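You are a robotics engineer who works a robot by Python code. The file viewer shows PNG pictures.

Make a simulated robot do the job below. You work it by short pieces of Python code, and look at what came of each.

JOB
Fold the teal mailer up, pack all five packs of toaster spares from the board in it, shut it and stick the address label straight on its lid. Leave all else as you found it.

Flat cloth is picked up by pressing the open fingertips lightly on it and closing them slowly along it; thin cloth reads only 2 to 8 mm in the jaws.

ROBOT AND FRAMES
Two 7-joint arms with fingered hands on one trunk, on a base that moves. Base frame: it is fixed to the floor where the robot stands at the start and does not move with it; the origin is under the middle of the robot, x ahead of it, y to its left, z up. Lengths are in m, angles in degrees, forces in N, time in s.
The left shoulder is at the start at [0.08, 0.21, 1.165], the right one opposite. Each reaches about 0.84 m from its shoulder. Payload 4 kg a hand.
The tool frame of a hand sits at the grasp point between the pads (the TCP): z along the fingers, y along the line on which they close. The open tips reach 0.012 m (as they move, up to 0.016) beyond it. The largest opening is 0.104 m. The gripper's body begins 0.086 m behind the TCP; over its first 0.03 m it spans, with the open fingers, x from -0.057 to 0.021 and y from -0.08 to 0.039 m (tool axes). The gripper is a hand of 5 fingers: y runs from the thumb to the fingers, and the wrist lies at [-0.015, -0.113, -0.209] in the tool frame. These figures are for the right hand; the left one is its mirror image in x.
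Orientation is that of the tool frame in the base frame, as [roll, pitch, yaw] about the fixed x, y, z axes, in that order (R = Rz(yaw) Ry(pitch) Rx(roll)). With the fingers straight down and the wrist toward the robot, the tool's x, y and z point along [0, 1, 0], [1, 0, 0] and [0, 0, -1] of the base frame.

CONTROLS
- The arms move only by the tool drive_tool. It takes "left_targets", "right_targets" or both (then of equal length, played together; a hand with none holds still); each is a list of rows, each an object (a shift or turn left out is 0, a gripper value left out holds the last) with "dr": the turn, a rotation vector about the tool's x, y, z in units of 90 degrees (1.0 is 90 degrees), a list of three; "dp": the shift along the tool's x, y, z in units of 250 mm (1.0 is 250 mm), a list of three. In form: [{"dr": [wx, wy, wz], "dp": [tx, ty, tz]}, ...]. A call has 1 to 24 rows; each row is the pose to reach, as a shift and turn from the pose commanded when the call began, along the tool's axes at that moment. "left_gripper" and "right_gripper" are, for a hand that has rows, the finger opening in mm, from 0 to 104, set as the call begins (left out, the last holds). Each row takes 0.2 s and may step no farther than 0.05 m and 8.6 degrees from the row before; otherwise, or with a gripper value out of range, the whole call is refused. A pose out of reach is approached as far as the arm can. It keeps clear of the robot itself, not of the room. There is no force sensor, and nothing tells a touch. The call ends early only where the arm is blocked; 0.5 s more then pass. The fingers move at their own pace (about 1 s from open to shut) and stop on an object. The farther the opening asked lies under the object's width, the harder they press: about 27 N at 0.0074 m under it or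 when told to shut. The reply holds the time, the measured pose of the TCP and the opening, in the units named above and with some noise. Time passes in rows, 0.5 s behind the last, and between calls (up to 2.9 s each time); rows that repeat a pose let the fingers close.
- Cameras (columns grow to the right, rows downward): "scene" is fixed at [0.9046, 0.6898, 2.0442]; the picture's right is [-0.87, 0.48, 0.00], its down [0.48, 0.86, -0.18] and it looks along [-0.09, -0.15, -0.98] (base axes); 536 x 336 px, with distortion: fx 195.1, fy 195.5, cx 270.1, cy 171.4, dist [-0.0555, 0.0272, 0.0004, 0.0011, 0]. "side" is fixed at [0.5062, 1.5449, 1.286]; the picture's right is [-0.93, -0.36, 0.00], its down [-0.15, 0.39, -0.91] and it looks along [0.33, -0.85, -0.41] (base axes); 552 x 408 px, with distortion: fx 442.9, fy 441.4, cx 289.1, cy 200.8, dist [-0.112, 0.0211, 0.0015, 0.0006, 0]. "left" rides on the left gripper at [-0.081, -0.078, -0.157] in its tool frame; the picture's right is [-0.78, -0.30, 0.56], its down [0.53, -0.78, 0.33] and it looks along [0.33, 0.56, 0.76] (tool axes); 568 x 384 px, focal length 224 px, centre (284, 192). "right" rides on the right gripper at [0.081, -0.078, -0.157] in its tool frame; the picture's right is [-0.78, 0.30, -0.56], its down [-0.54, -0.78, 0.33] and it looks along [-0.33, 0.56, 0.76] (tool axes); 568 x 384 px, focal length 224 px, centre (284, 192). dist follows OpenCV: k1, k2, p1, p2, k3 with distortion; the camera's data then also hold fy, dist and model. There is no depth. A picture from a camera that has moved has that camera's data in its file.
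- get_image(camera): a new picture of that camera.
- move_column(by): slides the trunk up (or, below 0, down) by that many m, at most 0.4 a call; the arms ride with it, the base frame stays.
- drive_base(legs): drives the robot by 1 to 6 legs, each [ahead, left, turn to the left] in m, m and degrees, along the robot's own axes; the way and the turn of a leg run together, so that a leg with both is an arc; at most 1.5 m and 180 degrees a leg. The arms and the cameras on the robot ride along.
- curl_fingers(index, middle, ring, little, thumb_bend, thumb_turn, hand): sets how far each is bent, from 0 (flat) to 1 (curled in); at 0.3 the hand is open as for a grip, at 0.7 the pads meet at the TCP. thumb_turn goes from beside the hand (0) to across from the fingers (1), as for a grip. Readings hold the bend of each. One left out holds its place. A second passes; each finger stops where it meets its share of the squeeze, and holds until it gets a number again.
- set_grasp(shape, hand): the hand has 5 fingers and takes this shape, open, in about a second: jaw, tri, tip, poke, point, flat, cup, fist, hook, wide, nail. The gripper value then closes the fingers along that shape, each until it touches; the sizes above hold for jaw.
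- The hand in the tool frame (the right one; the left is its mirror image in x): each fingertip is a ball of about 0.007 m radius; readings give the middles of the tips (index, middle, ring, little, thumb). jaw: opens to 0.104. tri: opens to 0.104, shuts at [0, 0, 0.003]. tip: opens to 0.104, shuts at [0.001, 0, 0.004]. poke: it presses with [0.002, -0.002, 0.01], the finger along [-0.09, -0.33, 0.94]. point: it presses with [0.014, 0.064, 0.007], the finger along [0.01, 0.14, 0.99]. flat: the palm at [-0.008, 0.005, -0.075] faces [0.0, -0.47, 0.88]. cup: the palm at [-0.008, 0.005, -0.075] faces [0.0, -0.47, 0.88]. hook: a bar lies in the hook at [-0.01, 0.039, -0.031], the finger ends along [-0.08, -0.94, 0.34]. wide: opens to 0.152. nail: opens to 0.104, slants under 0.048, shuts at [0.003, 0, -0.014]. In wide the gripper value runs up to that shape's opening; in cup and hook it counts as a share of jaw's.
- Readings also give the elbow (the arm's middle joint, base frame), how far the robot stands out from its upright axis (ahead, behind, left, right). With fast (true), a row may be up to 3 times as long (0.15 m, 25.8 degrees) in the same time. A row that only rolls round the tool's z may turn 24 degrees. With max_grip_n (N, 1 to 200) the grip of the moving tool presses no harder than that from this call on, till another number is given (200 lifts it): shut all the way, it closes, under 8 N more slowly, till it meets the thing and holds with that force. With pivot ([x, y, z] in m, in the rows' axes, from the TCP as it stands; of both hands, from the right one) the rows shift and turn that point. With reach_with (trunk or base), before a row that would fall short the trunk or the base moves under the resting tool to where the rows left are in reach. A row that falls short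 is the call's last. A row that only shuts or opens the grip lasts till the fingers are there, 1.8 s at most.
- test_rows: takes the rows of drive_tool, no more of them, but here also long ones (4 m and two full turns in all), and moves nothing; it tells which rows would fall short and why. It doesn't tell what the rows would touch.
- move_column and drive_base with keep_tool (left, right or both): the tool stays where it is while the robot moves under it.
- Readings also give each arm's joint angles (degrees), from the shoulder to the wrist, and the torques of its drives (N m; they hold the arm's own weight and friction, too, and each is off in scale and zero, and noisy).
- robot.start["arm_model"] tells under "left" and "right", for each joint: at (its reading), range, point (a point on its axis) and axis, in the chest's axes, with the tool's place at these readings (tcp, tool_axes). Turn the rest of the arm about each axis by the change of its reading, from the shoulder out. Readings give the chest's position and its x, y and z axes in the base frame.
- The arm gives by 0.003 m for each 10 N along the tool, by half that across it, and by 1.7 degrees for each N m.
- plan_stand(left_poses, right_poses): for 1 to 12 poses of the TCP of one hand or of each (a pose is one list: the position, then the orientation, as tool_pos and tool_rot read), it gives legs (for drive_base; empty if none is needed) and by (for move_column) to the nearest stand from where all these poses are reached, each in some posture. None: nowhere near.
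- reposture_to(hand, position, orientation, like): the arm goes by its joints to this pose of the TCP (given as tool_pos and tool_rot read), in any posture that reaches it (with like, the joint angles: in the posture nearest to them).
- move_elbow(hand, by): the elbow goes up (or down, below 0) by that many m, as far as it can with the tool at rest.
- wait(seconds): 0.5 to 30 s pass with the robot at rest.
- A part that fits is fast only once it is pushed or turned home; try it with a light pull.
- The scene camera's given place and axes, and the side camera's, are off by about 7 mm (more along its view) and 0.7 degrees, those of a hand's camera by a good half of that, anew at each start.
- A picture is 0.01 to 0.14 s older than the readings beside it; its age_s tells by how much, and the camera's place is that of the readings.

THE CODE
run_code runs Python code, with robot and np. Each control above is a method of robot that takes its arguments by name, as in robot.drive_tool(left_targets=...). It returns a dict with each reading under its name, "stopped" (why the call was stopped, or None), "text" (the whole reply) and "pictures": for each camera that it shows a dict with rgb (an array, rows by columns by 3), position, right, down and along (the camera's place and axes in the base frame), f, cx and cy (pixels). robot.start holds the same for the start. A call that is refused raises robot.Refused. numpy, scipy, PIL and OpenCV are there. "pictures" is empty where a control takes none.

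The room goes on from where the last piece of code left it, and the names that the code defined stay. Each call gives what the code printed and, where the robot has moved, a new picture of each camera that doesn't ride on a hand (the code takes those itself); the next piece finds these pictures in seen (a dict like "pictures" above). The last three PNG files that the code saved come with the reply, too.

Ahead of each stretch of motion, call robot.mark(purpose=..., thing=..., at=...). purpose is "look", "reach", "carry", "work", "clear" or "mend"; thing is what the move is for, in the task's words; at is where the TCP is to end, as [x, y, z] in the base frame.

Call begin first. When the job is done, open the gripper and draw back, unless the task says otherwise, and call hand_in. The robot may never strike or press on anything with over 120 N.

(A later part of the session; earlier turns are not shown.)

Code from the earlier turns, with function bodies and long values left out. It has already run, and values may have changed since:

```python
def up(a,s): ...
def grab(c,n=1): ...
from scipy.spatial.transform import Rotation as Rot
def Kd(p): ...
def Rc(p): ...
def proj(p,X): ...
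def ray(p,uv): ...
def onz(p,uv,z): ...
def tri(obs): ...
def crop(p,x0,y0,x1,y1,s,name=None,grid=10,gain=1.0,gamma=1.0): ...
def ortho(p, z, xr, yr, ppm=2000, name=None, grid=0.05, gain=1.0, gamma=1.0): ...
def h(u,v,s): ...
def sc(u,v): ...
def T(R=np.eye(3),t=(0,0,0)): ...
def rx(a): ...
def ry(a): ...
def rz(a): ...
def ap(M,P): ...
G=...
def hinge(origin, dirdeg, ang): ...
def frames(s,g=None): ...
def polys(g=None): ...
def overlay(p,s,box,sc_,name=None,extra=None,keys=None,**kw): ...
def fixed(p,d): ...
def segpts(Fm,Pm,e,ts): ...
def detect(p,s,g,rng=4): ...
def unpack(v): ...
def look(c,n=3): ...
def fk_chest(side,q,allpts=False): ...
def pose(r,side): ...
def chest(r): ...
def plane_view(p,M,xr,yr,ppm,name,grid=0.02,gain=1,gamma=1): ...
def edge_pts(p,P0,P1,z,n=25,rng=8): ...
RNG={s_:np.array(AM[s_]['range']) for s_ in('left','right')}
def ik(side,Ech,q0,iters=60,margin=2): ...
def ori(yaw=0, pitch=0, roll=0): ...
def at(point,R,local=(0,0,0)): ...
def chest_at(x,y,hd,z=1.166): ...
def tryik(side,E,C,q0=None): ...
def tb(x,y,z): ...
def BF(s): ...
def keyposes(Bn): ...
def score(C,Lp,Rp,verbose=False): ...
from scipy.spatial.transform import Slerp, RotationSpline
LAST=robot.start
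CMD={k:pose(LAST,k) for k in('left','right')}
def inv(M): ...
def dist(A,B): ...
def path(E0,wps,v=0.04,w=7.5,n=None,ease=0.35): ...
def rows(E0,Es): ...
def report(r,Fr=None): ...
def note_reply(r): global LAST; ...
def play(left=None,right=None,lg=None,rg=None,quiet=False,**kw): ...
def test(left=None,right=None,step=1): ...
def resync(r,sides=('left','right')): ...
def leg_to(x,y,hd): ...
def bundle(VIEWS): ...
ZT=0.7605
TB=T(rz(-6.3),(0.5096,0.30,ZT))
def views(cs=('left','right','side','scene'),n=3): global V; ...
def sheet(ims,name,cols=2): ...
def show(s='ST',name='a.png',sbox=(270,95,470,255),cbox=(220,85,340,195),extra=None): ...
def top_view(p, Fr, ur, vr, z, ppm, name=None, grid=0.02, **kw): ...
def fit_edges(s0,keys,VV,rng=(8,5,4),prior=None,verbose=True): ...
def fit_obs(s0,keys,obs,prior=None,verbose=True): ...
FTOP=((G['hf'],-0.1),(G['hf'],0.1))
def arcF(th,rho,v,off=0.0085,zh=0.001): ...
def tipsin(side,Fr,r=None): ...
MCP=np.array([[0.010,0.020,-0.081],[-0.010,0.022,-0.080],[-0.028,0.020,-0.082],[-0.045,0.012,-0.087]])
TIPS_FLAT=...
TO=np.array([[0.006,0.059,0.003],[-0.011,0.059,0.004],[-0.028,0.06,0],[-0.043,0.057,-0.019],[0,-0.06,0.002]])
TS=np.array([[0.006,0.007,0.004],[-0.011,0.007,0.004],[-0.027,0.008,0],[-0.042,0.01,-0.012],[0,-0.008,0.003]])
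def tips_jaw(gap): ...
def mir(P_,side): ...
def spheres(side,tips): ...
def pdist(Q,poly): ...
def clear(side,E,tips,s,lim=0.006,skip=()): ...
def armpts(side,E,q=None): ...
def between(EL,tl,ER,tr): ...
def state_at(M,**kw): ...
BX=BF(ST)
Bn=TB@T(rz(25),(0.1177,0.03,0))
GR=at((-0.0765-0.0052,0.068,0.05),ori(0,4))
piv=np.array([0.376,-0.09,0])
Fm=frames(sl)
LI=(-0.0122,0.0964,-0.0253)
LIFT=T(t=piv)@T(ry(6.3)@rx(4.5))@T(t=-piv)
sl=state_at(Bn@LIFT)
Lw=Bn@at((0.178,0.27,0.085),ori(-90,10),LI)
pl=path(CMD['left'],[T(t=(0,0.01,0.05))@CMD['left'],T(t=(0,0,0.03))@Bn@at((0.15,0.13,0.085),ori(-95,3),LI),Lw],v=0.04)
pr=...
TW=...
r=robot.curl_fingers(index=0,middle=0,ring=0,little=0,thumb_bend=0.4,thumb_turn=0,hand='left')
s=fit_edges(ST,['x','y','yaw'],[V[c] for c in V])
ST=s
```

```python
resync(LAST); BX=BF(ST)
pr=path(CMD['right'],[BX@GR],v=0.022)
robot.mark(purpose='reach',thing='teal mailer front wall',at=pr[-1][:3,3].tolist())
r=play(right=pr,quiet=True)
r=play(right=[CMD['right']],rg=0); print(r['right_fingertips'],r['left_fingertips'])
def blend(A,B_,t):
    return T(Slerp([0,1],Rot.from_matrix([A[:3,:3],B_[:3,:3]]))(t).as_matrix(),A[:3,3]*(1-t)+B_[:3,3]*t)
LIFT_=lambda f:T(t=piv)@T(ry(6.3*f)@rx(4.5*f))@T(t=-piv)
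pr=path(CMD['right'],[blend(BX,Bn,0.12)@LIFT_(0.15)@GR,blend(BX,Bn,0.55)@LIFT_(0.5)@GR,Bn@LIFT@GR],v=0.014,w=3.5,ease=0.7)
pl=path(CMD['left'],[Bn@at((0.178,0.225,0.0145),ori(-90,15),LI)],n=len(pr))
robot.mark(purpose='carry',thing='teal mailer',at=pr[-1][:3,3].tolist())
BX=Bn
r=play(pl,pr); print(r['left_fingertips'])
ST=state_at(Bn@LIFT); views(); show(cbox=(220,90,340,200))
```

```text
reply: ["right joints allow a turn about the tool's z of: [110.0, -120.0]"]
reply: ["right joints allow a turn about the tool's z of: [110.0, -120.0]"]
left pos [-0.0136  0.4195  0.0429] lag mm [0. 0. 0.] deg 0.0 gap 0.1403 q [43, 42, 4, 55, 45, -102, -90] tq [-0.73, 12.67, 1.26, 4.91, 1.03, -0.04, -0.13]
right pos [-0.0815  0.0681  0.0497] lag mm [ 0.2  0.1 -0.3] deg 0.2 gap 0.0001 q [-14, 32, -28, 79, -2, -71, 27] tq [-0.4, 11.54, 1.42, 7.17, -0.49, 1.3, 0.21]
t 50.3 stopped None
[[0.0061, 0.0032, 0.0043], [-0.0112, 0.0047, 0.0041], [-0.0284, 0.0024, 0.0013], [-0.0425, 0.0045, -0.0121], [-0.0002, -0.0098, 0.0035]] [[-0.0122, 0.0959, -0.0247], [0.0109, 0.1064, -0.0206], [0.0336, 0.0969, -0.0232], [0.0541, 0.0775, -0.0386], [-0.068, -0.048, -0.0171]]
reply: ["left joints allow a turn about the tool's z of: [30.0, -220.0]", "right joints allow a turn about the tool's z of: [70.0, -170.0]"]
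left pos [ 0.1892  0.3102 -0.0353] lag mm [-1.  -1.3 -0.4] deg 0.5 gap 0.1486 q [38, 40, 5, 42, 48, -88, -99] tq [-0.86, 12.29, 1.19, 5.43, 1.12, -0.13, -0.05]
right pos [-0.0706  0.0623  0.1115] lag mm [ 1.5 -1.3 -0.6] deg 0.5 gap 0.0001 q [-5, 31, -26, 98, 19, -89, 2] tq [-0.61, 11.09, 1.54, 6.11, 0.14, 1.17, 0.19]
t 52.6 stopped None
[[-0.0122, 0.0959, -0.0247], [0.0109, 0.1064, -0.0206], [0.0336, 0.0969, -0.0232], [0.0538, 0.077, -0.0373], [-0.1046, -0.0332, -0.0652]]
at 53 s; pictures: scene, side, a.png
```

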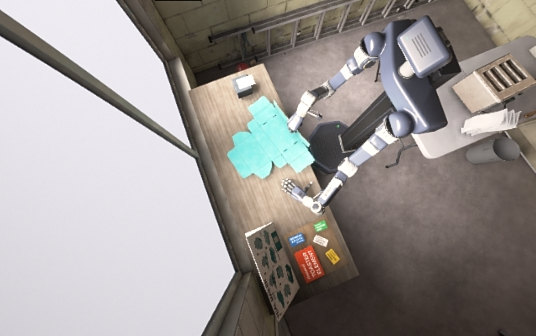

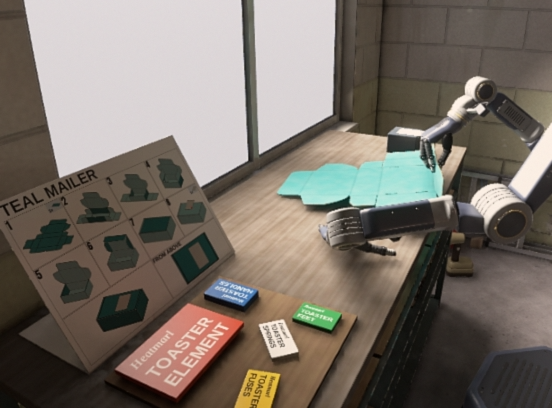

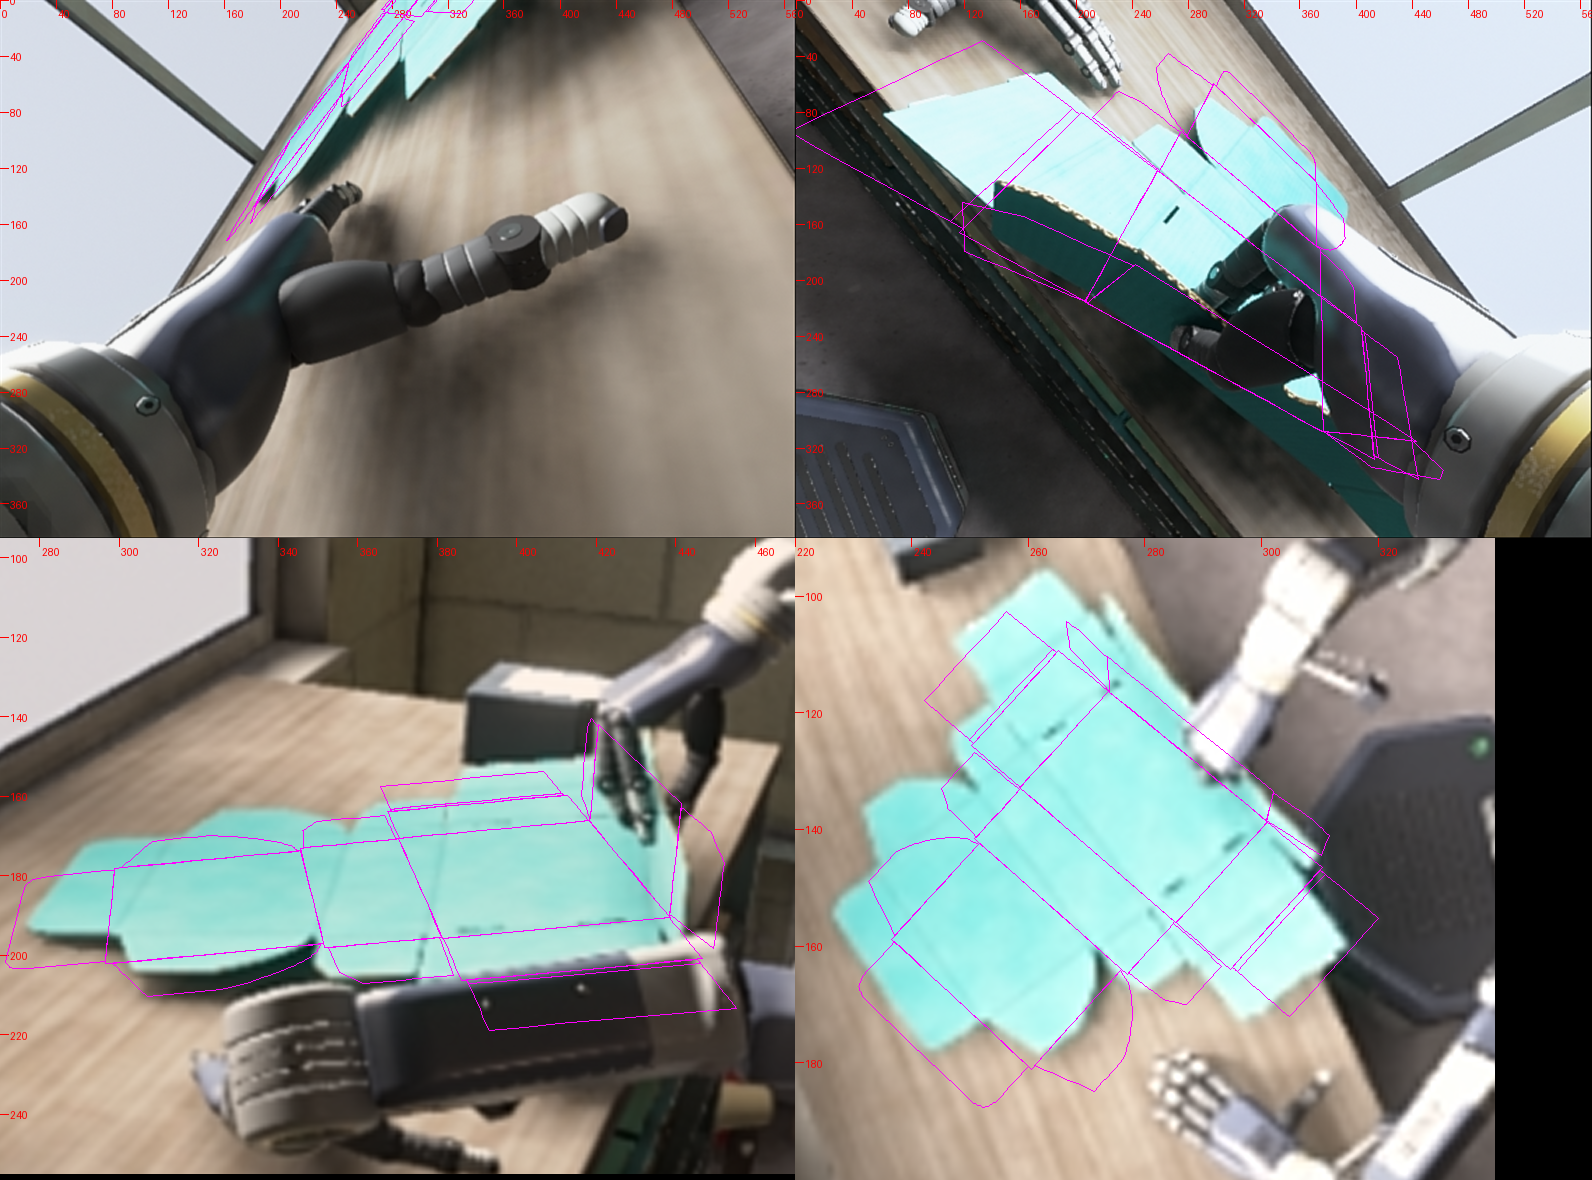

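```python
def S_(u,v,box=(270,95,470,255)): k=795/(box[2]-box[0]); return (box[0]+u/k,box[1]+(v-537)/k)
def C_(u,v,box=(220,85,340,195)): k=795/(box[2]-box[0])*0.88; return (box[0]+(u-795)/k,box[1]+(v-537)/k)
def L_(u,v): return (u/1.4,v/1.4)
def R_(u,v): return ((u-795)/1.4,v/1.4)
cb=(220,90,340,200)
obs=[(V['scene'],'IL',(G['hi'],G['ai']),C_(1348,965,cb)),(V['scene'],'IL',(G['hi'],-G['ai']),C_(1241,1019,cb)),(V['scene'],'IR',(G['hi'],G['ai']),C_(953,636,cb)),(V['scene'],'IR',(G['hi'],-G['ai']),C_(1047,568,cb)),
 (V['scene'],'WL',(G['lw'],-0.12),C_(1043,1052,cb)),(V['scene'],'WR',(G['lw'],0.12),C_(863,803,cb)),(V['right'],'IL',(G['hi'],G['ai']),R_(884,116)),(V['right'],'IL',(G['hi'],-G['ai']),R_(1050,72)),
 (V['side'],'WL',(G['lw'],-0.12),S_(133,972)),(V['left'],'IL',(G['hi'],-G['ai']),L_(407,97)),(V['right'],'WL',(G['lw'],-0.12),R_(1206,96))]
s=fit_obs(ST,['x','y','z','yaw','pitch','roll'],obs)
s=fit_edges(s,['x','y','z','yaw','pitch','roll','B','Lid','Tk','OL','OR'],[V[c] for c in V],rng=(5,4,4))
s=fit_obs(s,['F'],[(V['right'],'F',FTOP,R_(1150,262)),(V['right'],'F',FTOP,R_(1215,312))]); ST=s
print(tipsin('right',frames(s)['F']).round(4)); print(ap(inv(TB),[s['x'],s['y'],s['z']]))
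show(s,cbox=cb)
```

```text
x 0.6235(0.002) y 0.2947(0.0009) z 0.8129(0.006) yaw 7.488(0.4) pitch 9.014(0.8) roll 0.8672(1) | res [-0.3 -4.3 -0.1  0.  -0.9  0.2 -0.3 -1.1 -0.7  0.4 -0.3  0.9 -1.9  1.3
 -0.3 -0.3 -0.3  1.1 -4.2  0.2  1.4  2.8]
[21, 24, 57, 76] x 0.6216(0.0004) y 0.2972(0.0005) z 0.8085(0.001) yaw 7.255(0.1) pitch 8.768(0.8) roll 1.238(0.09) B 0.6194(1) Lid 2.33(0.7) Tk -0.03693(0.7) OL 0.9196(1e+01) OR -0.2777(1)
F 83.73(1) | res [ 1.5 -1.8]
[[ 0.0467 -0.0735  0.0042]
 [ 0.0459 -0.0568  0.0052]
 [ 0.0504 -0.0397  0.0067]
 [ 0.0612 -0.0248  0.0111]
 [ 0.0473 -0.0658 -0.007 ]]
[[0.11165067 0.00955158 0.04795212]]
at 53 s; pictures: a.png
```

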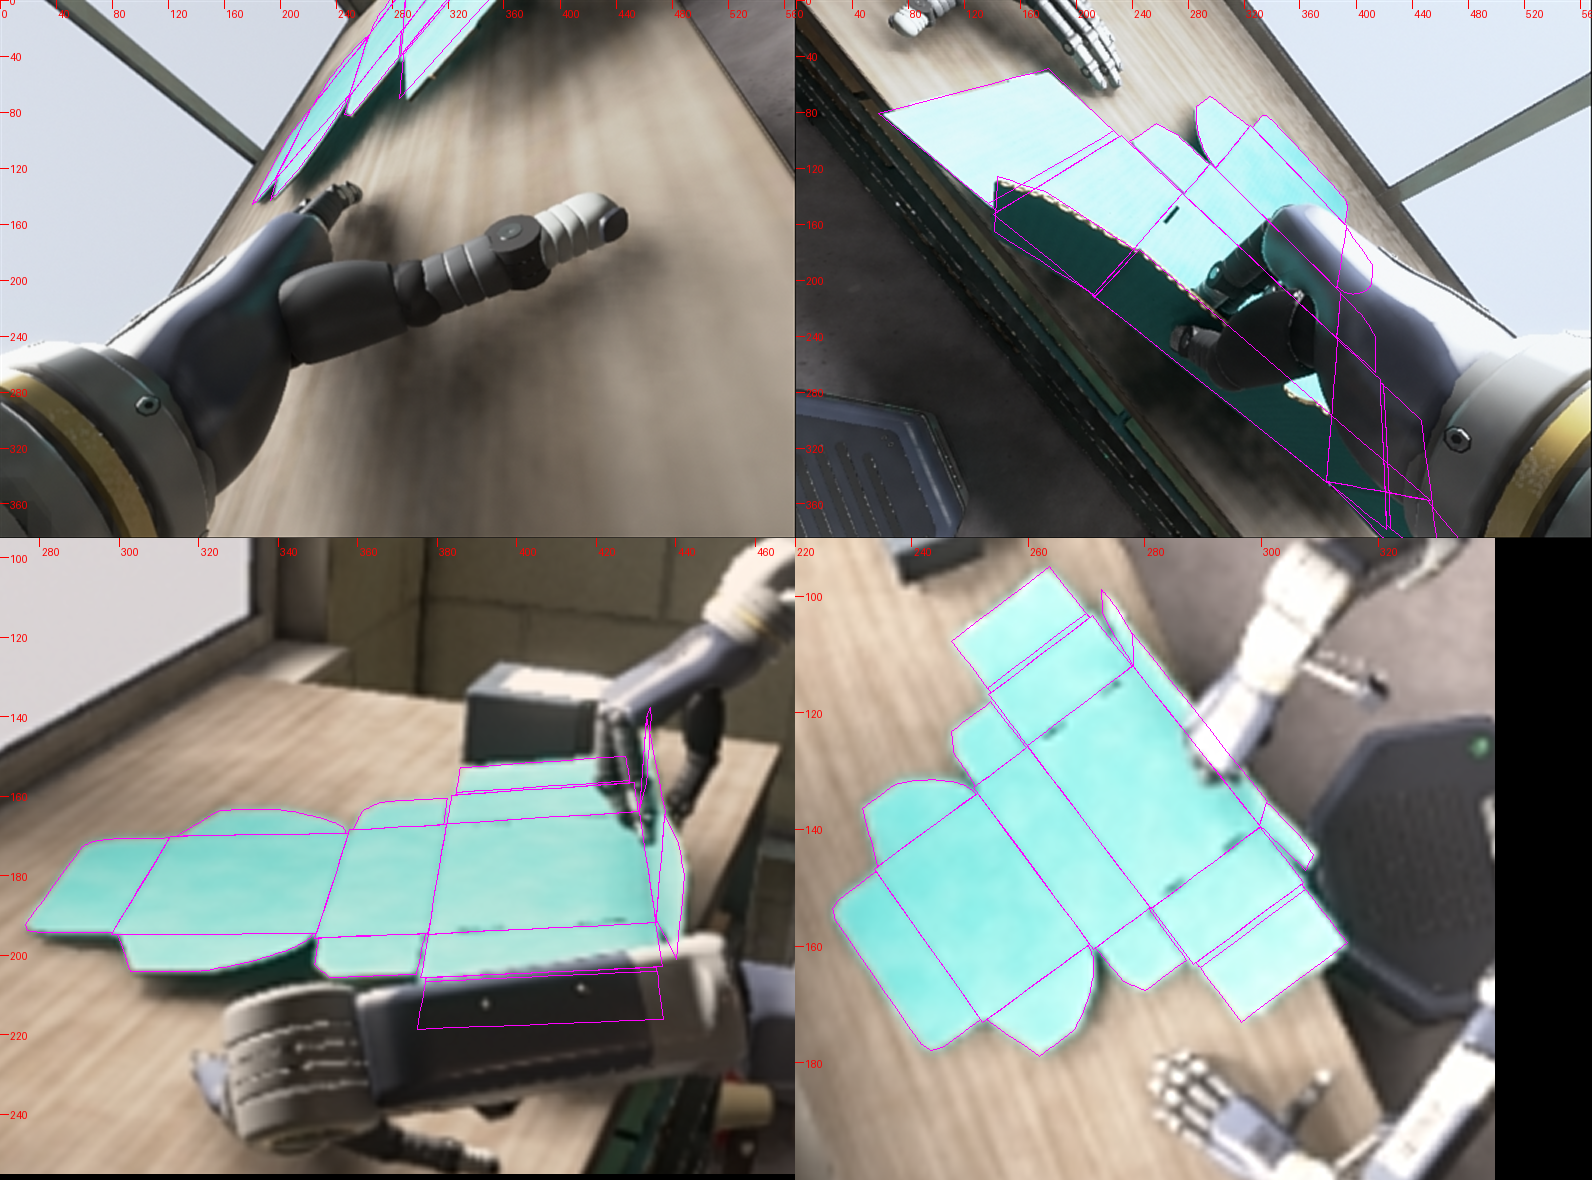

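```python
Mb=frames(ST)['base']; far=ap(frames(ST)['Tk'],[G['lt'],0,0])[0]
def about(pt,R): return T(t=pt)@T(R)@T(t=-np.array(pt))
Yw=T(rz(ST['yaw']))[:3,:3]
D=T(t=rz(ST['yaw']+5)@[-0.012,0,0])@about(far,rz(5.5)@Yw@ry(1.2)@Yw.T)
s=dict(ST); Mn=D@Mb; y_,p_,r_=Rot.from_matrix(Mn[:3,:3]).as_euler('ZYX',degrees=True); s.update(x=Mn[0,3],y=Mn[1,3],z=Mn[2,3],yaw=y_,pitch=p_,roll=r_)
Bp=T(rz(y_),(Mn[0,3],Mn[1,3],ZT)); print(ap(inv(TB),Mn[:3,3]),y_+6.3)
Fm=frames(s); print({k:ap(inv(Bp)@Fm[k],polys()[k])[:,2].round(3).tolist() for k in('WL','BL')})
TL=mir(LAST['left_fingertips'],'left')
for v in(0.22,0.17,0.14,0.10):
    E=Bp@at((0.172,v,0.0135),ori(-90,15),LI); q,e,_=armpts('left',E); print(v,clear('left',E,TL,s),'|',q.round(),round(e,4))
Rn=T(t=(D@CMD['right'])[:3,3]-CMD['right'][:3,3])@CMD['right']
pr=path(CMD['right'],[Rn],v=0.012,ease=0.7)
pl=path(CMD['left'],[Bp@at((0.172,0.205,0.0135),ori(-90,15),LI)],n=len(pr)+1)
print([clear('left',E,TL,ST) for E in pl])
```

```text
[[ 0.11129663 -0.02836764  0.05577146]] 19.055320546021534
{'WL': [0.032, 0.032, 0.031, 0.029, 0.027, 0.025, 0.019, 0.014], 'BL': [0.045, 0.046, 0.037, 0.034, 0.033]}
0.22 table/middleT:4 table/ringT:4 table/indexT:5 | [ 30.  44.   4.  35.  50. -84. -99.] 0.0
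0.17 WL/ring2:0 WL/littleT:3 WL/middle2:4 table/middleT:4 table/ringT:4 WL/ringT:5 table/indexT:5 | [ 24.  45.   3.  34.  51. -79. -96.] 0.0
0.14 WL/little2:-8 WL/ring2:-8 WL/middle2:-7 WL/littleT:-6 WL/ring1:-2 WL/middle1:0 WL/index2:4 | [ 21.  46.   3.  32.  51. -76. -95.] 0.0002
0.1 WL/ring2:-8 WL/little2:-8 WL/index2:-8 WL/index1:-7 WL/littleT:-7 WL/middle2:-6 Lid/middle2:-5 | [ 17.  48.   3.  28.  52. -71. -93.] 0.0
['table/middleT:5 table/ringT:5', 'table/middleT:5 table/ringT:5 table/indexT:6', 'table/middleT:5 table/ringT:5 table/indexT:6', 'table/middleT:4 table/ringT:4 table/indexT:6', 'table/middleT:4 table/ringT:4 table/indexT:5', 'table/middleT:4 table/ringT:4 table/indexT:5 BL/index2:6']
at 53 s; pictures: none, as the robot has not moved
```

```python
D=T(t=rz(ST['yaw']+5)@[-0.012,0,0])@about(far,rz(5.5)@Yw@ry(2.4)@Yw.T)
s=dict(ST); Mn=D@Mb; y_,p_,r_=Rot.from_matrix(Mn[:3,:3]).as_euler('ZYX',degrees=True); s.update(x=Mn[0,3],y=Mn[1,3],z=Mn[2,3],yaw=y_,pitch=p_,roll=r_)
Bp=T(rz(y_),(Mn[0,3],Mn[1,3],ZT)); BX=Bp
Rn=T(t=(D@CMD['right'])[:3,3]-CMD['right'][:3,3])@CMD['right']
pr=path(CMD['right'],[Rn],v=0.012,ease=0.7)
pl=path(CMD['left'],[Bp@at((0.170,0.205,0.0135),ori(-90,15),LI)],n=len(pr)+2)
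robot.mark(purpose='carry',thing='teal mailer',at=pr[-1][:3,3].tolist())
r=play(pl,pr); print(r['left_fingertips'])
views(); s=fit_edges(s,['x','y','z','yaw','pitch','roll','B','Lid'],[V[c] for c in V],rng=(8,6,4,4)); ST=s
show(s,cbox=cb)
```

```text
reply: ["left joints allow a turn about the tool's z of: [20.0, -200.0]", "right joints allow a turn about the tool's z of: [70.0, -170.0]"]
left pos [ 0.1838  0.2924 -0.0355] lag mm [1.6 0.8 0.4] deg 0.3 gap 0.1406 q [28, 43, 4, 37, 50, -83, -98] tq [-0.97, 12.5, 1.64, 5.53, 1.12, -0.21, -0.04]
right pos [-0.0692  0.0652  0.129 ] lag mm [ 0.7 -1.2 -1.7] deg 0.3 gap 0.0001 q [0, 31, -23, 100, 23, -94, -3] tq [-0.43, 10.84, 1.5, 5.92, 0.14, 1.23, 0.21]
t 54.5 stopped None
[[-0.0122, 0.0959, -0.0247], [0.0109, 0.1064, -0.0206], [0.033, 0.0984, -0.0233], [0.0539, 0.0772, -0.0384], [-0.1048, -0.0151, -0.0812]]
[24, 26, 39, 76] x 0.6178(0.0003) y 0.2587(0.0003) z 0.8211(0.0008) yaw 11.71(0.08) pitch 10.42(0.7) roll 2.701(0.08) B 0.4662(1) Lid 2.582(0.6)
at 54 s; pictures: scene, side, a.png
```

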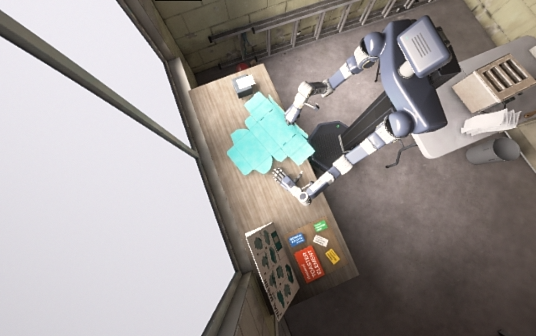

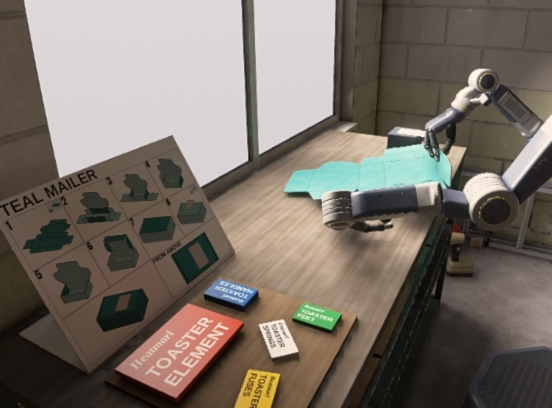

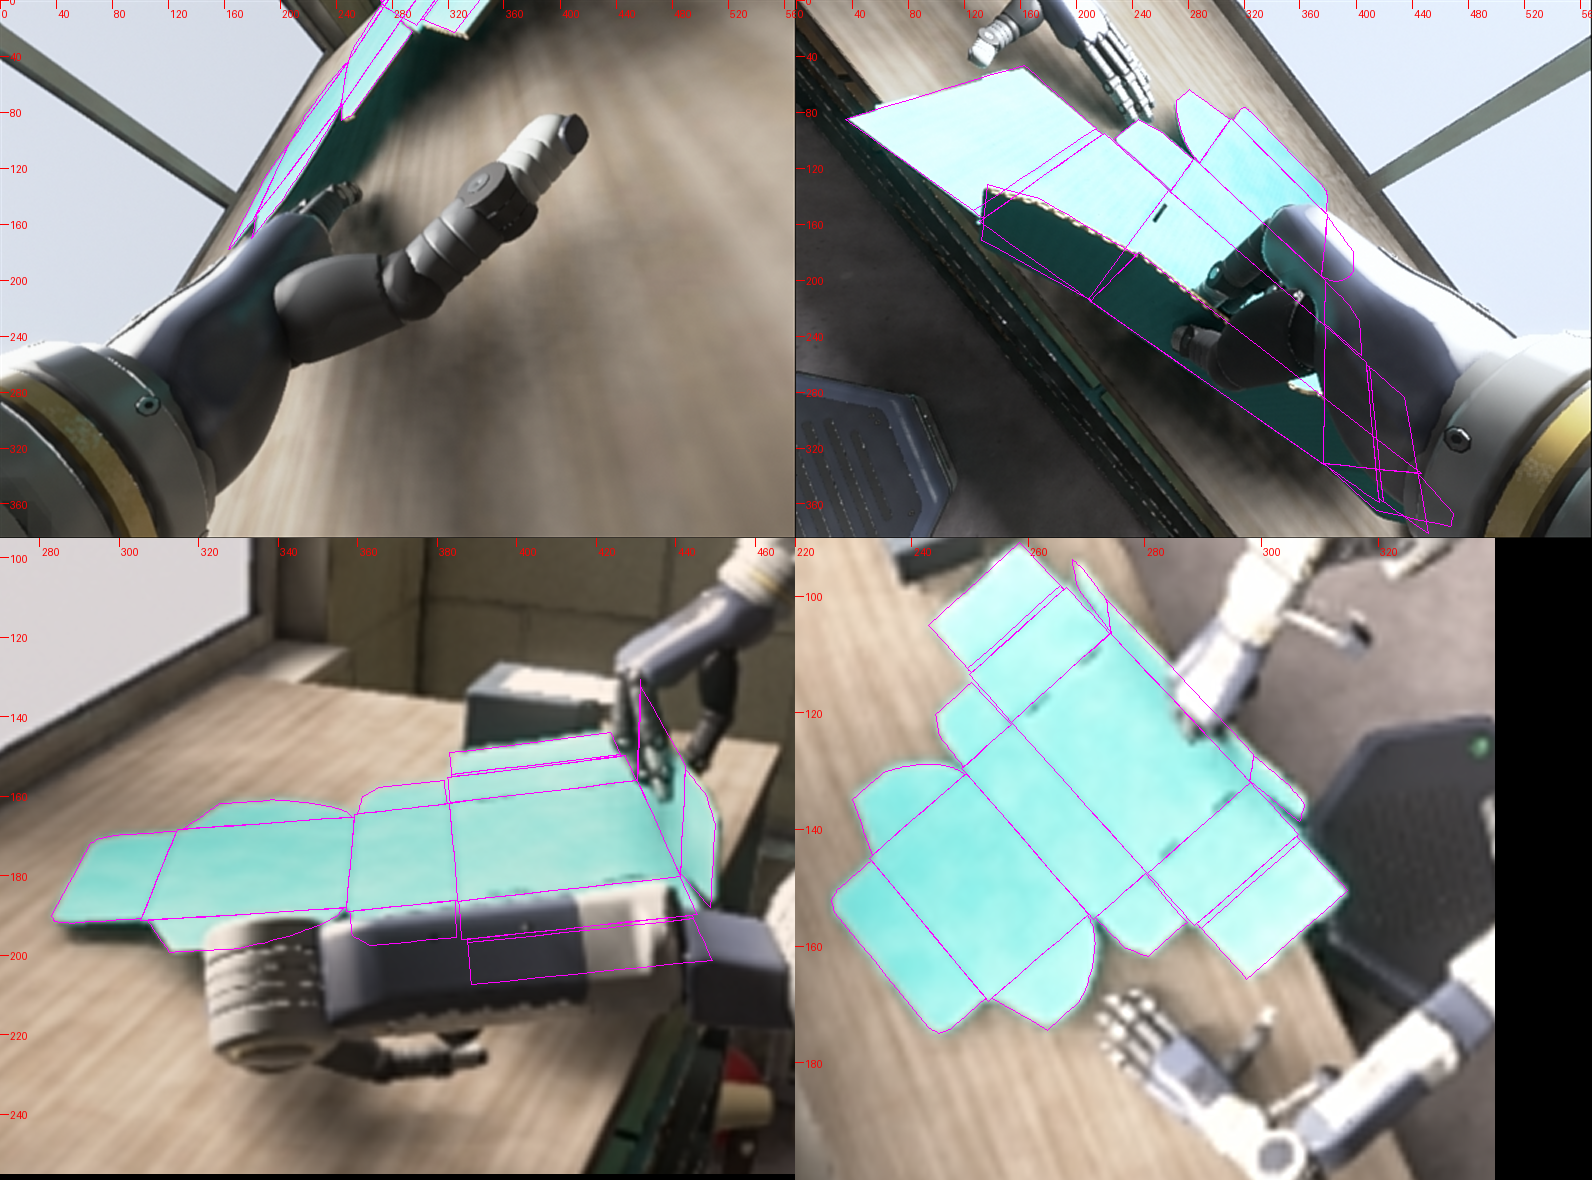

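```python
Mb=frames(ST)['base']; Bp=T(rz(ST['yaw']),(ST['x'],ST['y'],ZT)); BX=Bp
print('lid crease left',ap(inv(Bp)@frames(ST)['Lid'],[0,0.11,0]),'front crease',ap(inv(Bp)@Mb,[[-0.0765,0.066,0]]))
pl=path(CMD['left'],[Bp@at((0.168,0.16,0.0135),ori(-90,15),LI),Bp@at((0.168,0.103,0.0135),ori(-90,15),LI)],v=0.018)
robot.mark(purpose='reach',thing='teal mailer back wall',at=pl[-1][:3,3].tolist())
# lower the front: the grip point goes to where it lies with the base flat on the bench
gl=ap(inv(Mb),CMD['right'][:3,3])[0]; print('grip in base',gl)
Bd=Bp@T(t=(-0.008,0,0))
Rn=Bd@at((gl[0],gl[1],gl[2]+0.003),ori(1,2))
pr=[CMD['right']]*(len(pl)-1)+path(CMD['right'],[Rn],v=0.014,ease=0.7)
r=play(pl,pr); print(r['left_fingertips'])
s=state_at(Bd,pitch=-4,z=ZT+0.008,B=2,Lid=0); views(); s=fit_edges(s,['x','y','z','yaw','pitch','roll','B','Lid'],[V[c] for c in V],rng=(10,8,6,4,4)); ST=s
show(s,cbox=cb)
```

```text
lid crease left [[0.1539917  0.10984753 0.03816794]] front crease [[-0.07467599  0.0659267   0.07745733]]
grip in base [-0.08185353  0.06884252  0.05306768]
reply: ["left joints allow a turn about the tool's z of: [10.0, -170.0]", "right joints allow a turn about the tool's z of: [90.0, -190.0]"]
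left pos [ 0.1798  0.1894 -0.0373] lag mm [-0.4 -0.2 -1.4] deg 0.4 gap 0.1306 q [16, 48, 4, 28, 51, -72, -94] tq [-0.49, 15.43, 1.99, 5.83, 1.5, -0.24, 0.01]
right pos [-0.0891  0.0688  0.0548] lag mm [ 0.8 -0.1 -1.3] deg 0.2 gap 0.0001 q [2, 14, -26, 104, 10, -78, -4] tq [-0.83, 7.09, 0.42, 6.17, 0.14, 0.52, 0.15]
t 57.6 stopped None
[[-0.0122, 0.0959, -0.0247], [0.0114, 0.1057, -0.0182], [0.0331, 0.0961, -0.0202], [0.0539, 0.0772, -0.0384], [-0.0995, -0.0046, -0.0807]]
[34, 26, 28, 73] x 0.5972(0.0003) y 0.2414(0.0006) z 0.7819(0.0008) yaw 1.245(0.1) pitch 3.989(0.5) roll 1.818(0.09) B 7.142(1) Lid 1.588(0.9)
at 58 s; pictures: scene, side, a.png
```

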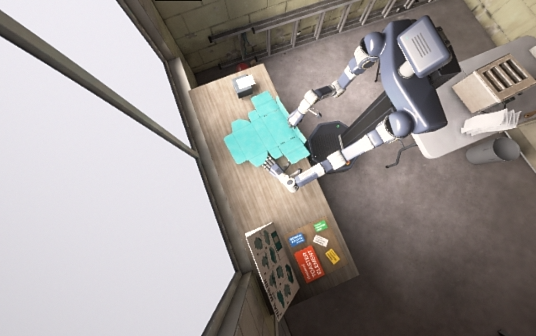

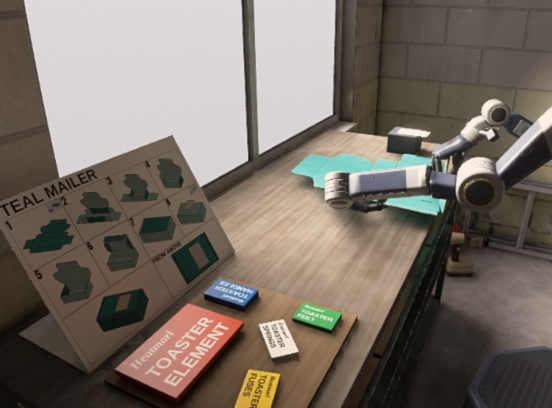

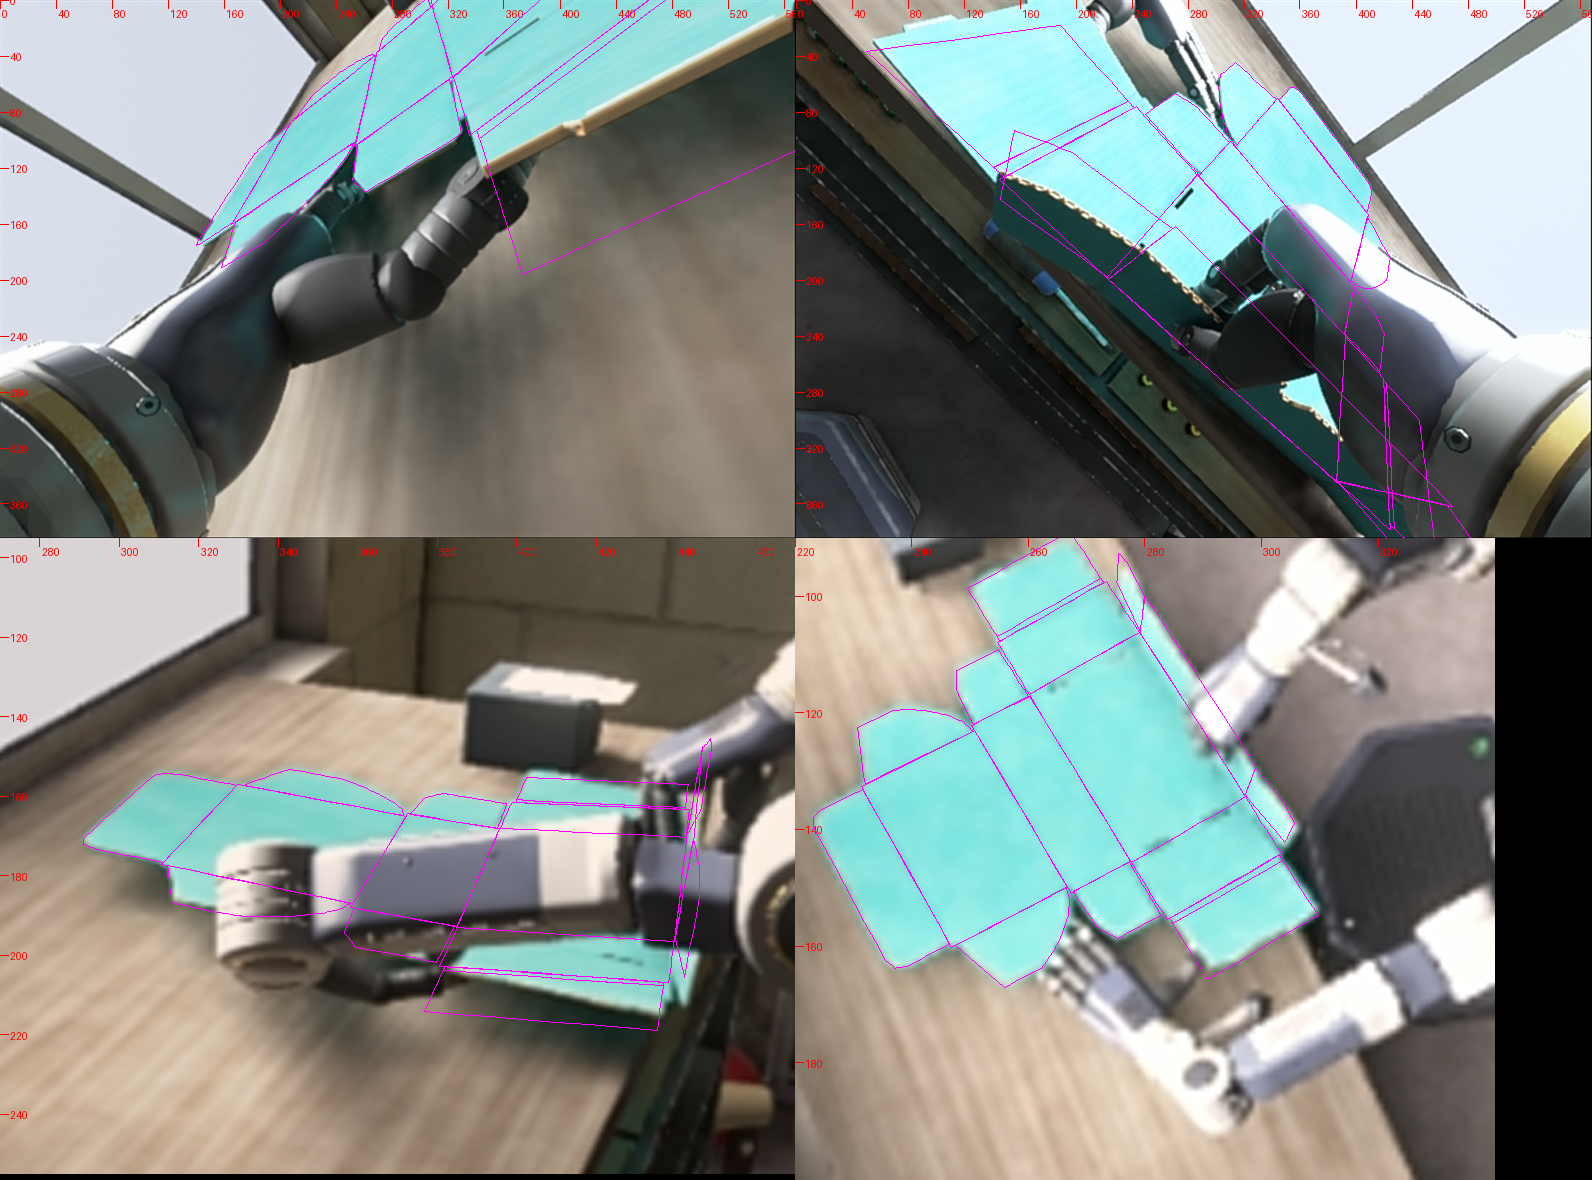

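```python
obs=[(V['scene'],'IL',(G['hi'],G['ai']),C_(1318,912,cb)),(V['scene'],'IL',(G['hi'],-G['ai']),C_(1207,975,cb)),
 (V['scene'],'WL',(G['lw'],-0.12),C_(1004,987,cb)),(V['scene'],'WR',(G['lw'],0.12),C_(857,727,cb)),(V['right'],'IL',(G['hi'],G['ai']),R_(873,39)),
 (V['left'],'IL',(G['hi'],-G['ai']),L_(483,167)),(V['right'],'WL',(G['lw'],-0.12),R_(1235,63)),(V['left'],'BL',(G['le'],-0.003),L_(461,134)),(V['left'],'BL',(G['le'],-0.0603),L_(367,192)),
 (V['left'],'IL',((G['hi'],-0.05),(G['hi'],0.05)),L_(790,14)),(V['side'],'WR',(G['lw'],0.12),S_(290,770)),(V['side'],'IR',(G['hi'],G['ai']),S_(526,775)),
 (V['right'],'F',FTOP,R_(1150,256)),(V['right'],'F',FTOP,R_(1215,314)),(V['right'],'FL',(G['le'],0.0603),R_(1000,175)),(V['right'],'base',(0.036,0.1145),R_(1184,199))]
s=fit_obs(dict(ST,OL=8,F=80),['x','y','z','yaw','pitch','roll','B','Lid','OL','F','WL','IL'],obs,prior={'WL':4,'IL':3,'Lid':3,'B':5})
s=fit_edges(s,['x','y','z','yaw','pitch','roll','B','Lid','OL'],[V[c] for c in V],rng=(4,4)); ST=s
Bp=BF(ST); BX=Bp; Fm=frames(ST)
print({k:ap(inv(Bp)@Fm[k],polys()[k])[:,2].round(3).tolist() for k in('base','IL','IR','Lid','WL','BL','Tk')})
print(tipsin('left',Bp).round(3)); print(tipsin('right',Fm['F']).round(4)); print('base corners, table frame',ap(inv(TB)@Fm['base'],polys()['base']).round(3))
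print(clear('left',pose(LAST,'left'),mir(LAST['left_fingertips'],'left'),ST))
show(s,cbox=cb)
```

```text
x 0.5986(0.001) y 0.2404(0.001) z 0.7729(0.002) yaw 1.608(0.3) pitch -5.025(1) roll 0.9578(0.7) B -2.115(2) Lid 0.17(2) OL 12.4(2) F 89.97(2) WL 2.288(4) IL 0.01135(3) | res [ 0.4 -1.   0.8 -1.3  0.3  0.1 -0.3  0.3 -7.1  7.4 -1.   1.5 -1.  -0.4
  1.4 -1.4 -0.   0.1  1.5 -1.2 -0.9 -0.8 -1.5 -0.4 -1.3  1.1 -2.3 -1.
  3.5]
[34, 30, 29, 76] x 0.5969(0.0003) y 0.2415(0.0005) z 0.7724(0.0005) yaw 1.007(0.1) pitch -3.232(0.4) roll 1.708(0.08) B -0.149(0.7) Lid 1.355(0.6) OL 11.87(0.4)
{'base': [0.004, 0.013, 0.02, 0.011], 'IL': [0.04, 0.058, 0.05, 0.032], 'IR': [0.001, -0.001, 0.007, 0.009], 'Lid': [0.017, 0.029, 0.035, 0.024], 'WL': [0.024, 0.025, 0.027, 0.03, 0.032, 0.034, 0.038, 0.035], 'BL': [0.02, 0.022, 0.025, 0.025, 0.024], 'Tk': [0.029, 0.033, 0.034, 0.035, 0.04, 0.04, 0.039, 0.035]}
[[0.167 0.149 0.011]
 [0.192 0.143 0.008]
 [0.212 0.157 0.007]
 [0.228 0.183 0.02 ]
 [0.06  0.242 0.039]]
[[ 0.0395 -0.0772  0.0023]
 [ 0.042  -0.059   0.0046]
 [ 0.0464 -0.042   0.0035]
 [ 0.0586 -0.0284  0.0093]
 [ 0.0422 -0.0681 -0.0094]]
base corners, table frame [[ 0.033 -0.179  0.004]
 [ 0.185 -0.16   0.013]
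 [ 0.153  0.082  0.02 ]
 [ 0.002  0.062  0.011]]
table/ringT:0 IL/thumbT:0 table/middleT:0 IL/thumb:1 table/ring2:3 table/indexT:4 table/middle2:4
at 58 s; pictures: a.png
```

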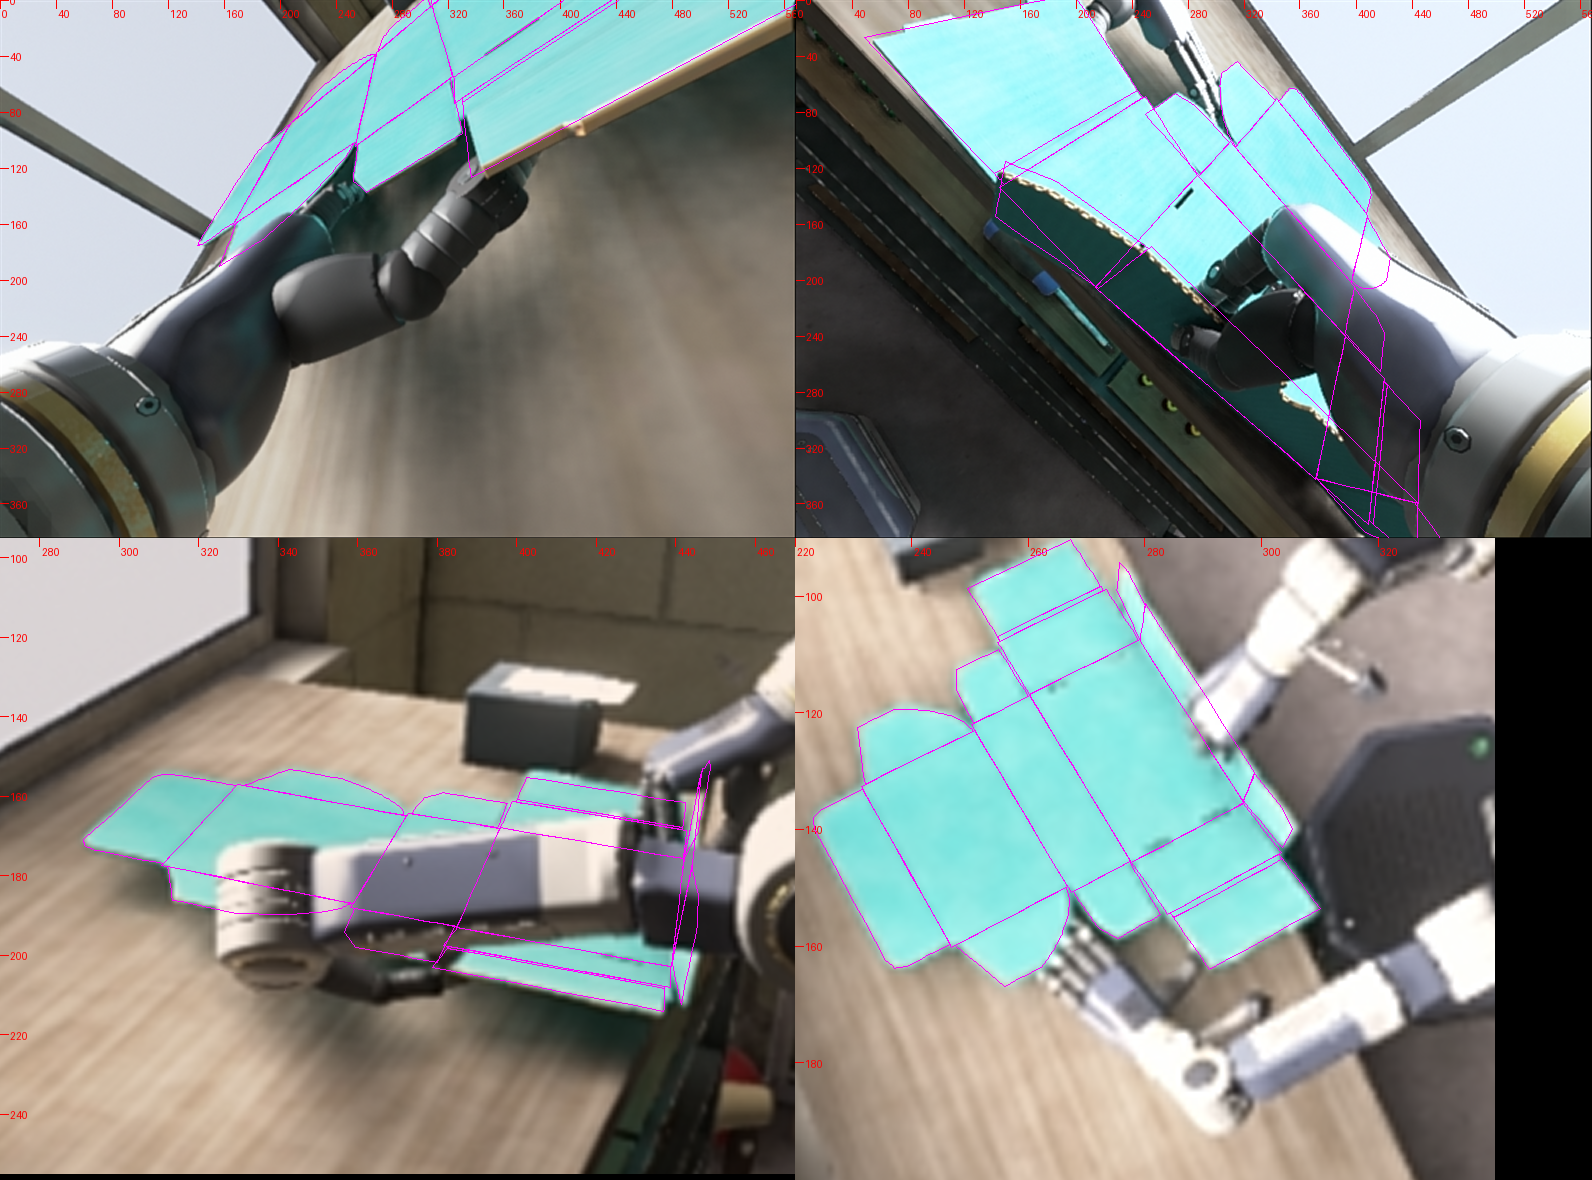

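```python
def arcB(th,rho,v,off=0.0085):
    t=np.radians(th); return (0.0765+rho*np.cos(t)+off*np.sin(t),v,0.001+rho*np.sin(t)-off*np.cos(t))
Lp_=[Bp@at((0.18,0.10,0.0135),ori(-90,15),LI),Bp@at(arcB(60,0.09,0.10),ori(-92,15),LI),Bp@at(arcB(122,0.072,0.10),ori(-90,10),LI),
     Bp@at((0.085,0.17,0.035),ori(-90,5),LI),Bp@at((-0.09,0.17,0.035),ori(-80,5),LI),Bp@at((-0.06,0.27,0.0),ori(-80,5),LI),Bp@at((0,0.118,0.03),ori(-90)),Bp@at((0,0.14,0.15),ori(-90,10))]
Rp_=[Bp@at((-0.05,0.07,0.008),ori(0,-2)),Bp@at((-0.05,-0.02,0.008),ori(0,-2))]
def score2(C,Lp,Rp,verbose=False):
    tot=0
    for side,PP in(('left',Lp),('right',Rp)):
        q=LAST[side+'_joint angles']
        for E in PP:
            q,e,pts=ik(side,inv(C)@E,q,80)
            m=np.minimum(q-RNG[side][:,0],RNG[side][:,1]-q)
            tot+=e*100+np.sum(np.clip((28-m)/25,0,1)**2)
            if verbose: print(side,'%.3f'%e,np.round(q).astype(int),ap(inv(TB)@C,pts[[3,5]]).round(2).tolist())
            q=np.array(q); q[3]=max(q[3],25)
    return tot
zc=LAST['chest position'][2]; print(ap(inv(TB),LAST['chest position']),LAST['robot x, y, heading'])
best=[]
for back in (0.37,0.40,0.43):
    for yy in (0.05,0.09,0.13,0.17):
        for hd in (-12,-20,-28):
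            best.append((round(float(score2(TB@T(rz(hd),(-back,yy,zc-ZT)),Lp_,Rp_)),2),back,yy,hd))
best.sort(); print(best[:14]); _,back,yy,hd=best[0]; score2(TB@T(rz(hd),(-back,yy,zc-ZT)),Lp_,Rp_,True)
```

```text
[[-0.43917205  0.13049583  0.405     ]] [0.0823, 0.4781, -18.5]
[(0.41, 0.37, 0.17, -12), (0.64, 0.4, 0.17, -20), (0.68, 0.37, 0.17, -20), (0.96, 0.37, 0.13, -12), (1.1, 0.4, 0.17, -28), (1.11, 0.43, 0.17, -28), (1.15, 0.37, 0.17, -28), (1.43, 0.4, 0.13, -20), (1.45, 0.4, 0.17, -12), (1.59, 0.37, 0.13, -20), (1.88, 0.4, 0.13, -12), (1.89, 0.43, 0.17, -20), (2.05, 0.37, 0.09, -12), (2.21, 0.43, 0.13, -28)]
left 0.000 [  8  48   2  28  52 -73 -95] [[-0.04, 0.34, 0.19], [0.25, 0.33, 0.14]]
left 0.000 [  7  37   1  57  51 -85 -80] [[-0.08, 0.34, 0.16], [0.21, 0.32, 0.2]]
left 0.000 [  4  22  -2  82  45 -87 -68] [[-0.16, 0.35, 0.12], [0.12, 0.3, 0.21]]
left 0.000 [ 12  26   0  74  41 -93 -78] [[-0.14, 0.36, 0.13], [0.15, 0.36, 0.2]]
left 0.000 [  7 -15  -2 116  37 -83 -64] [[-0.35, 0.37, 0.12], [-0.06, 0.33, 0.2]]
left 0.000 [ 15 -11  15 106  45 -94 -86] [[-0.33, 0.35, 0.11], [-0.04, 0.43, 0.17]]
left 0.000 [ -8  23 -11  87  33 -85 -48] [[-0.16, 0.33, 0.12], [0.08, 0.18, 0.24]]
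left 0.000 [ -4  28  -6 101  43 -98 -42] [[-0.13, 0.33, 0.13], [0.07, 0.24, 0.34]]
right 0.000 [  4   3 -25 106   0 -74   2] [[-0.34, -0.06, 0.1], [-0.07, -0.01, 0.22]]
right 0.000 [ 13   6 -16 104  11 -75 -16] [[-0.33, -0.06, 0.1], [-0.06, -0.1, 0.22]]
at 58 s; pictures: none, as the robot has not moved
```

```python
leg=leg_to(*tb(-0.385,0.15,0)[:2],-6.3-17); print(leg)
robot.mark(purpose='reach',thing='teal mailer back wall',at=CMD['left'][:3,3].tolist())
r=robot.drive_base(legs=[leg],keep_tool='both'); note_reply(r); report(r,BX); print(ap(inv(TB),r['chest position']),r['robot x, y, heading'])
views(); ST=fit_edges(ST,['x','y','z','yaw','pitch','roll','B','Lid','OL'],[V[c] for c in V],rng=(5,4)); BX=Bp=BF(ST)
print(tipsin('left',Bp).round(3),r['left_fingertips'])
```

```text
[0.05234252600373022, 0.03419422316010976, -4.750898261823792]
left pos [ 0.1628  0.2364 -0.0373] lag mm [-0.3 -0.1 -1.4] deg 0.6 gap 0.1401 q [21, 30, 2, 57, 50, -78, -85] tq [-0.52, 11.59, 1.51, 6.13, 1.3, -0.02, 0.04]
right pos [-0.0793  0.068   0.0542] lag mm [ 0.6  0.3 -1.9] deg 0.4 gap 0.0001 q [2, 6, -26, 112, 10, -79, -9] tq [-0.26, 5.57, 0.65, 6.22, -0.14, 0.88, 0.12]
t 59.9 stopped None
[[-0.38136886  0.15096242  0.4046    ]] [0.1464, 0.4956, -23.3]
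[39, 29, 39, 71] x 0.5968(0.0003) y 0.2432(0.0005) z 0.7746(0.0007) yaw 1.809(0.1) pitch -5.532(0.5) roll 1.64(0.06) B -1.714(0.8) Lid 0.8468(0.6) OL 12.67(0.7)
[[0.169 0.145 0.011]
 [0.194 0.138 0.007]
 [0.213 0.152 0.011]
 [0.23  0.178 0.02 ]
 [0.055 0.245 0.048]] [[-0.0122, 0.0959, -0.0247], [0.0114, 0.1057, -0.0182], [0.0329, 0.0968, -0.0243], [0.0539, 0.0772, -0.0384], [-0.106, -0.0085, -0.0917]]
at 60 s; pictures: scene, side
```

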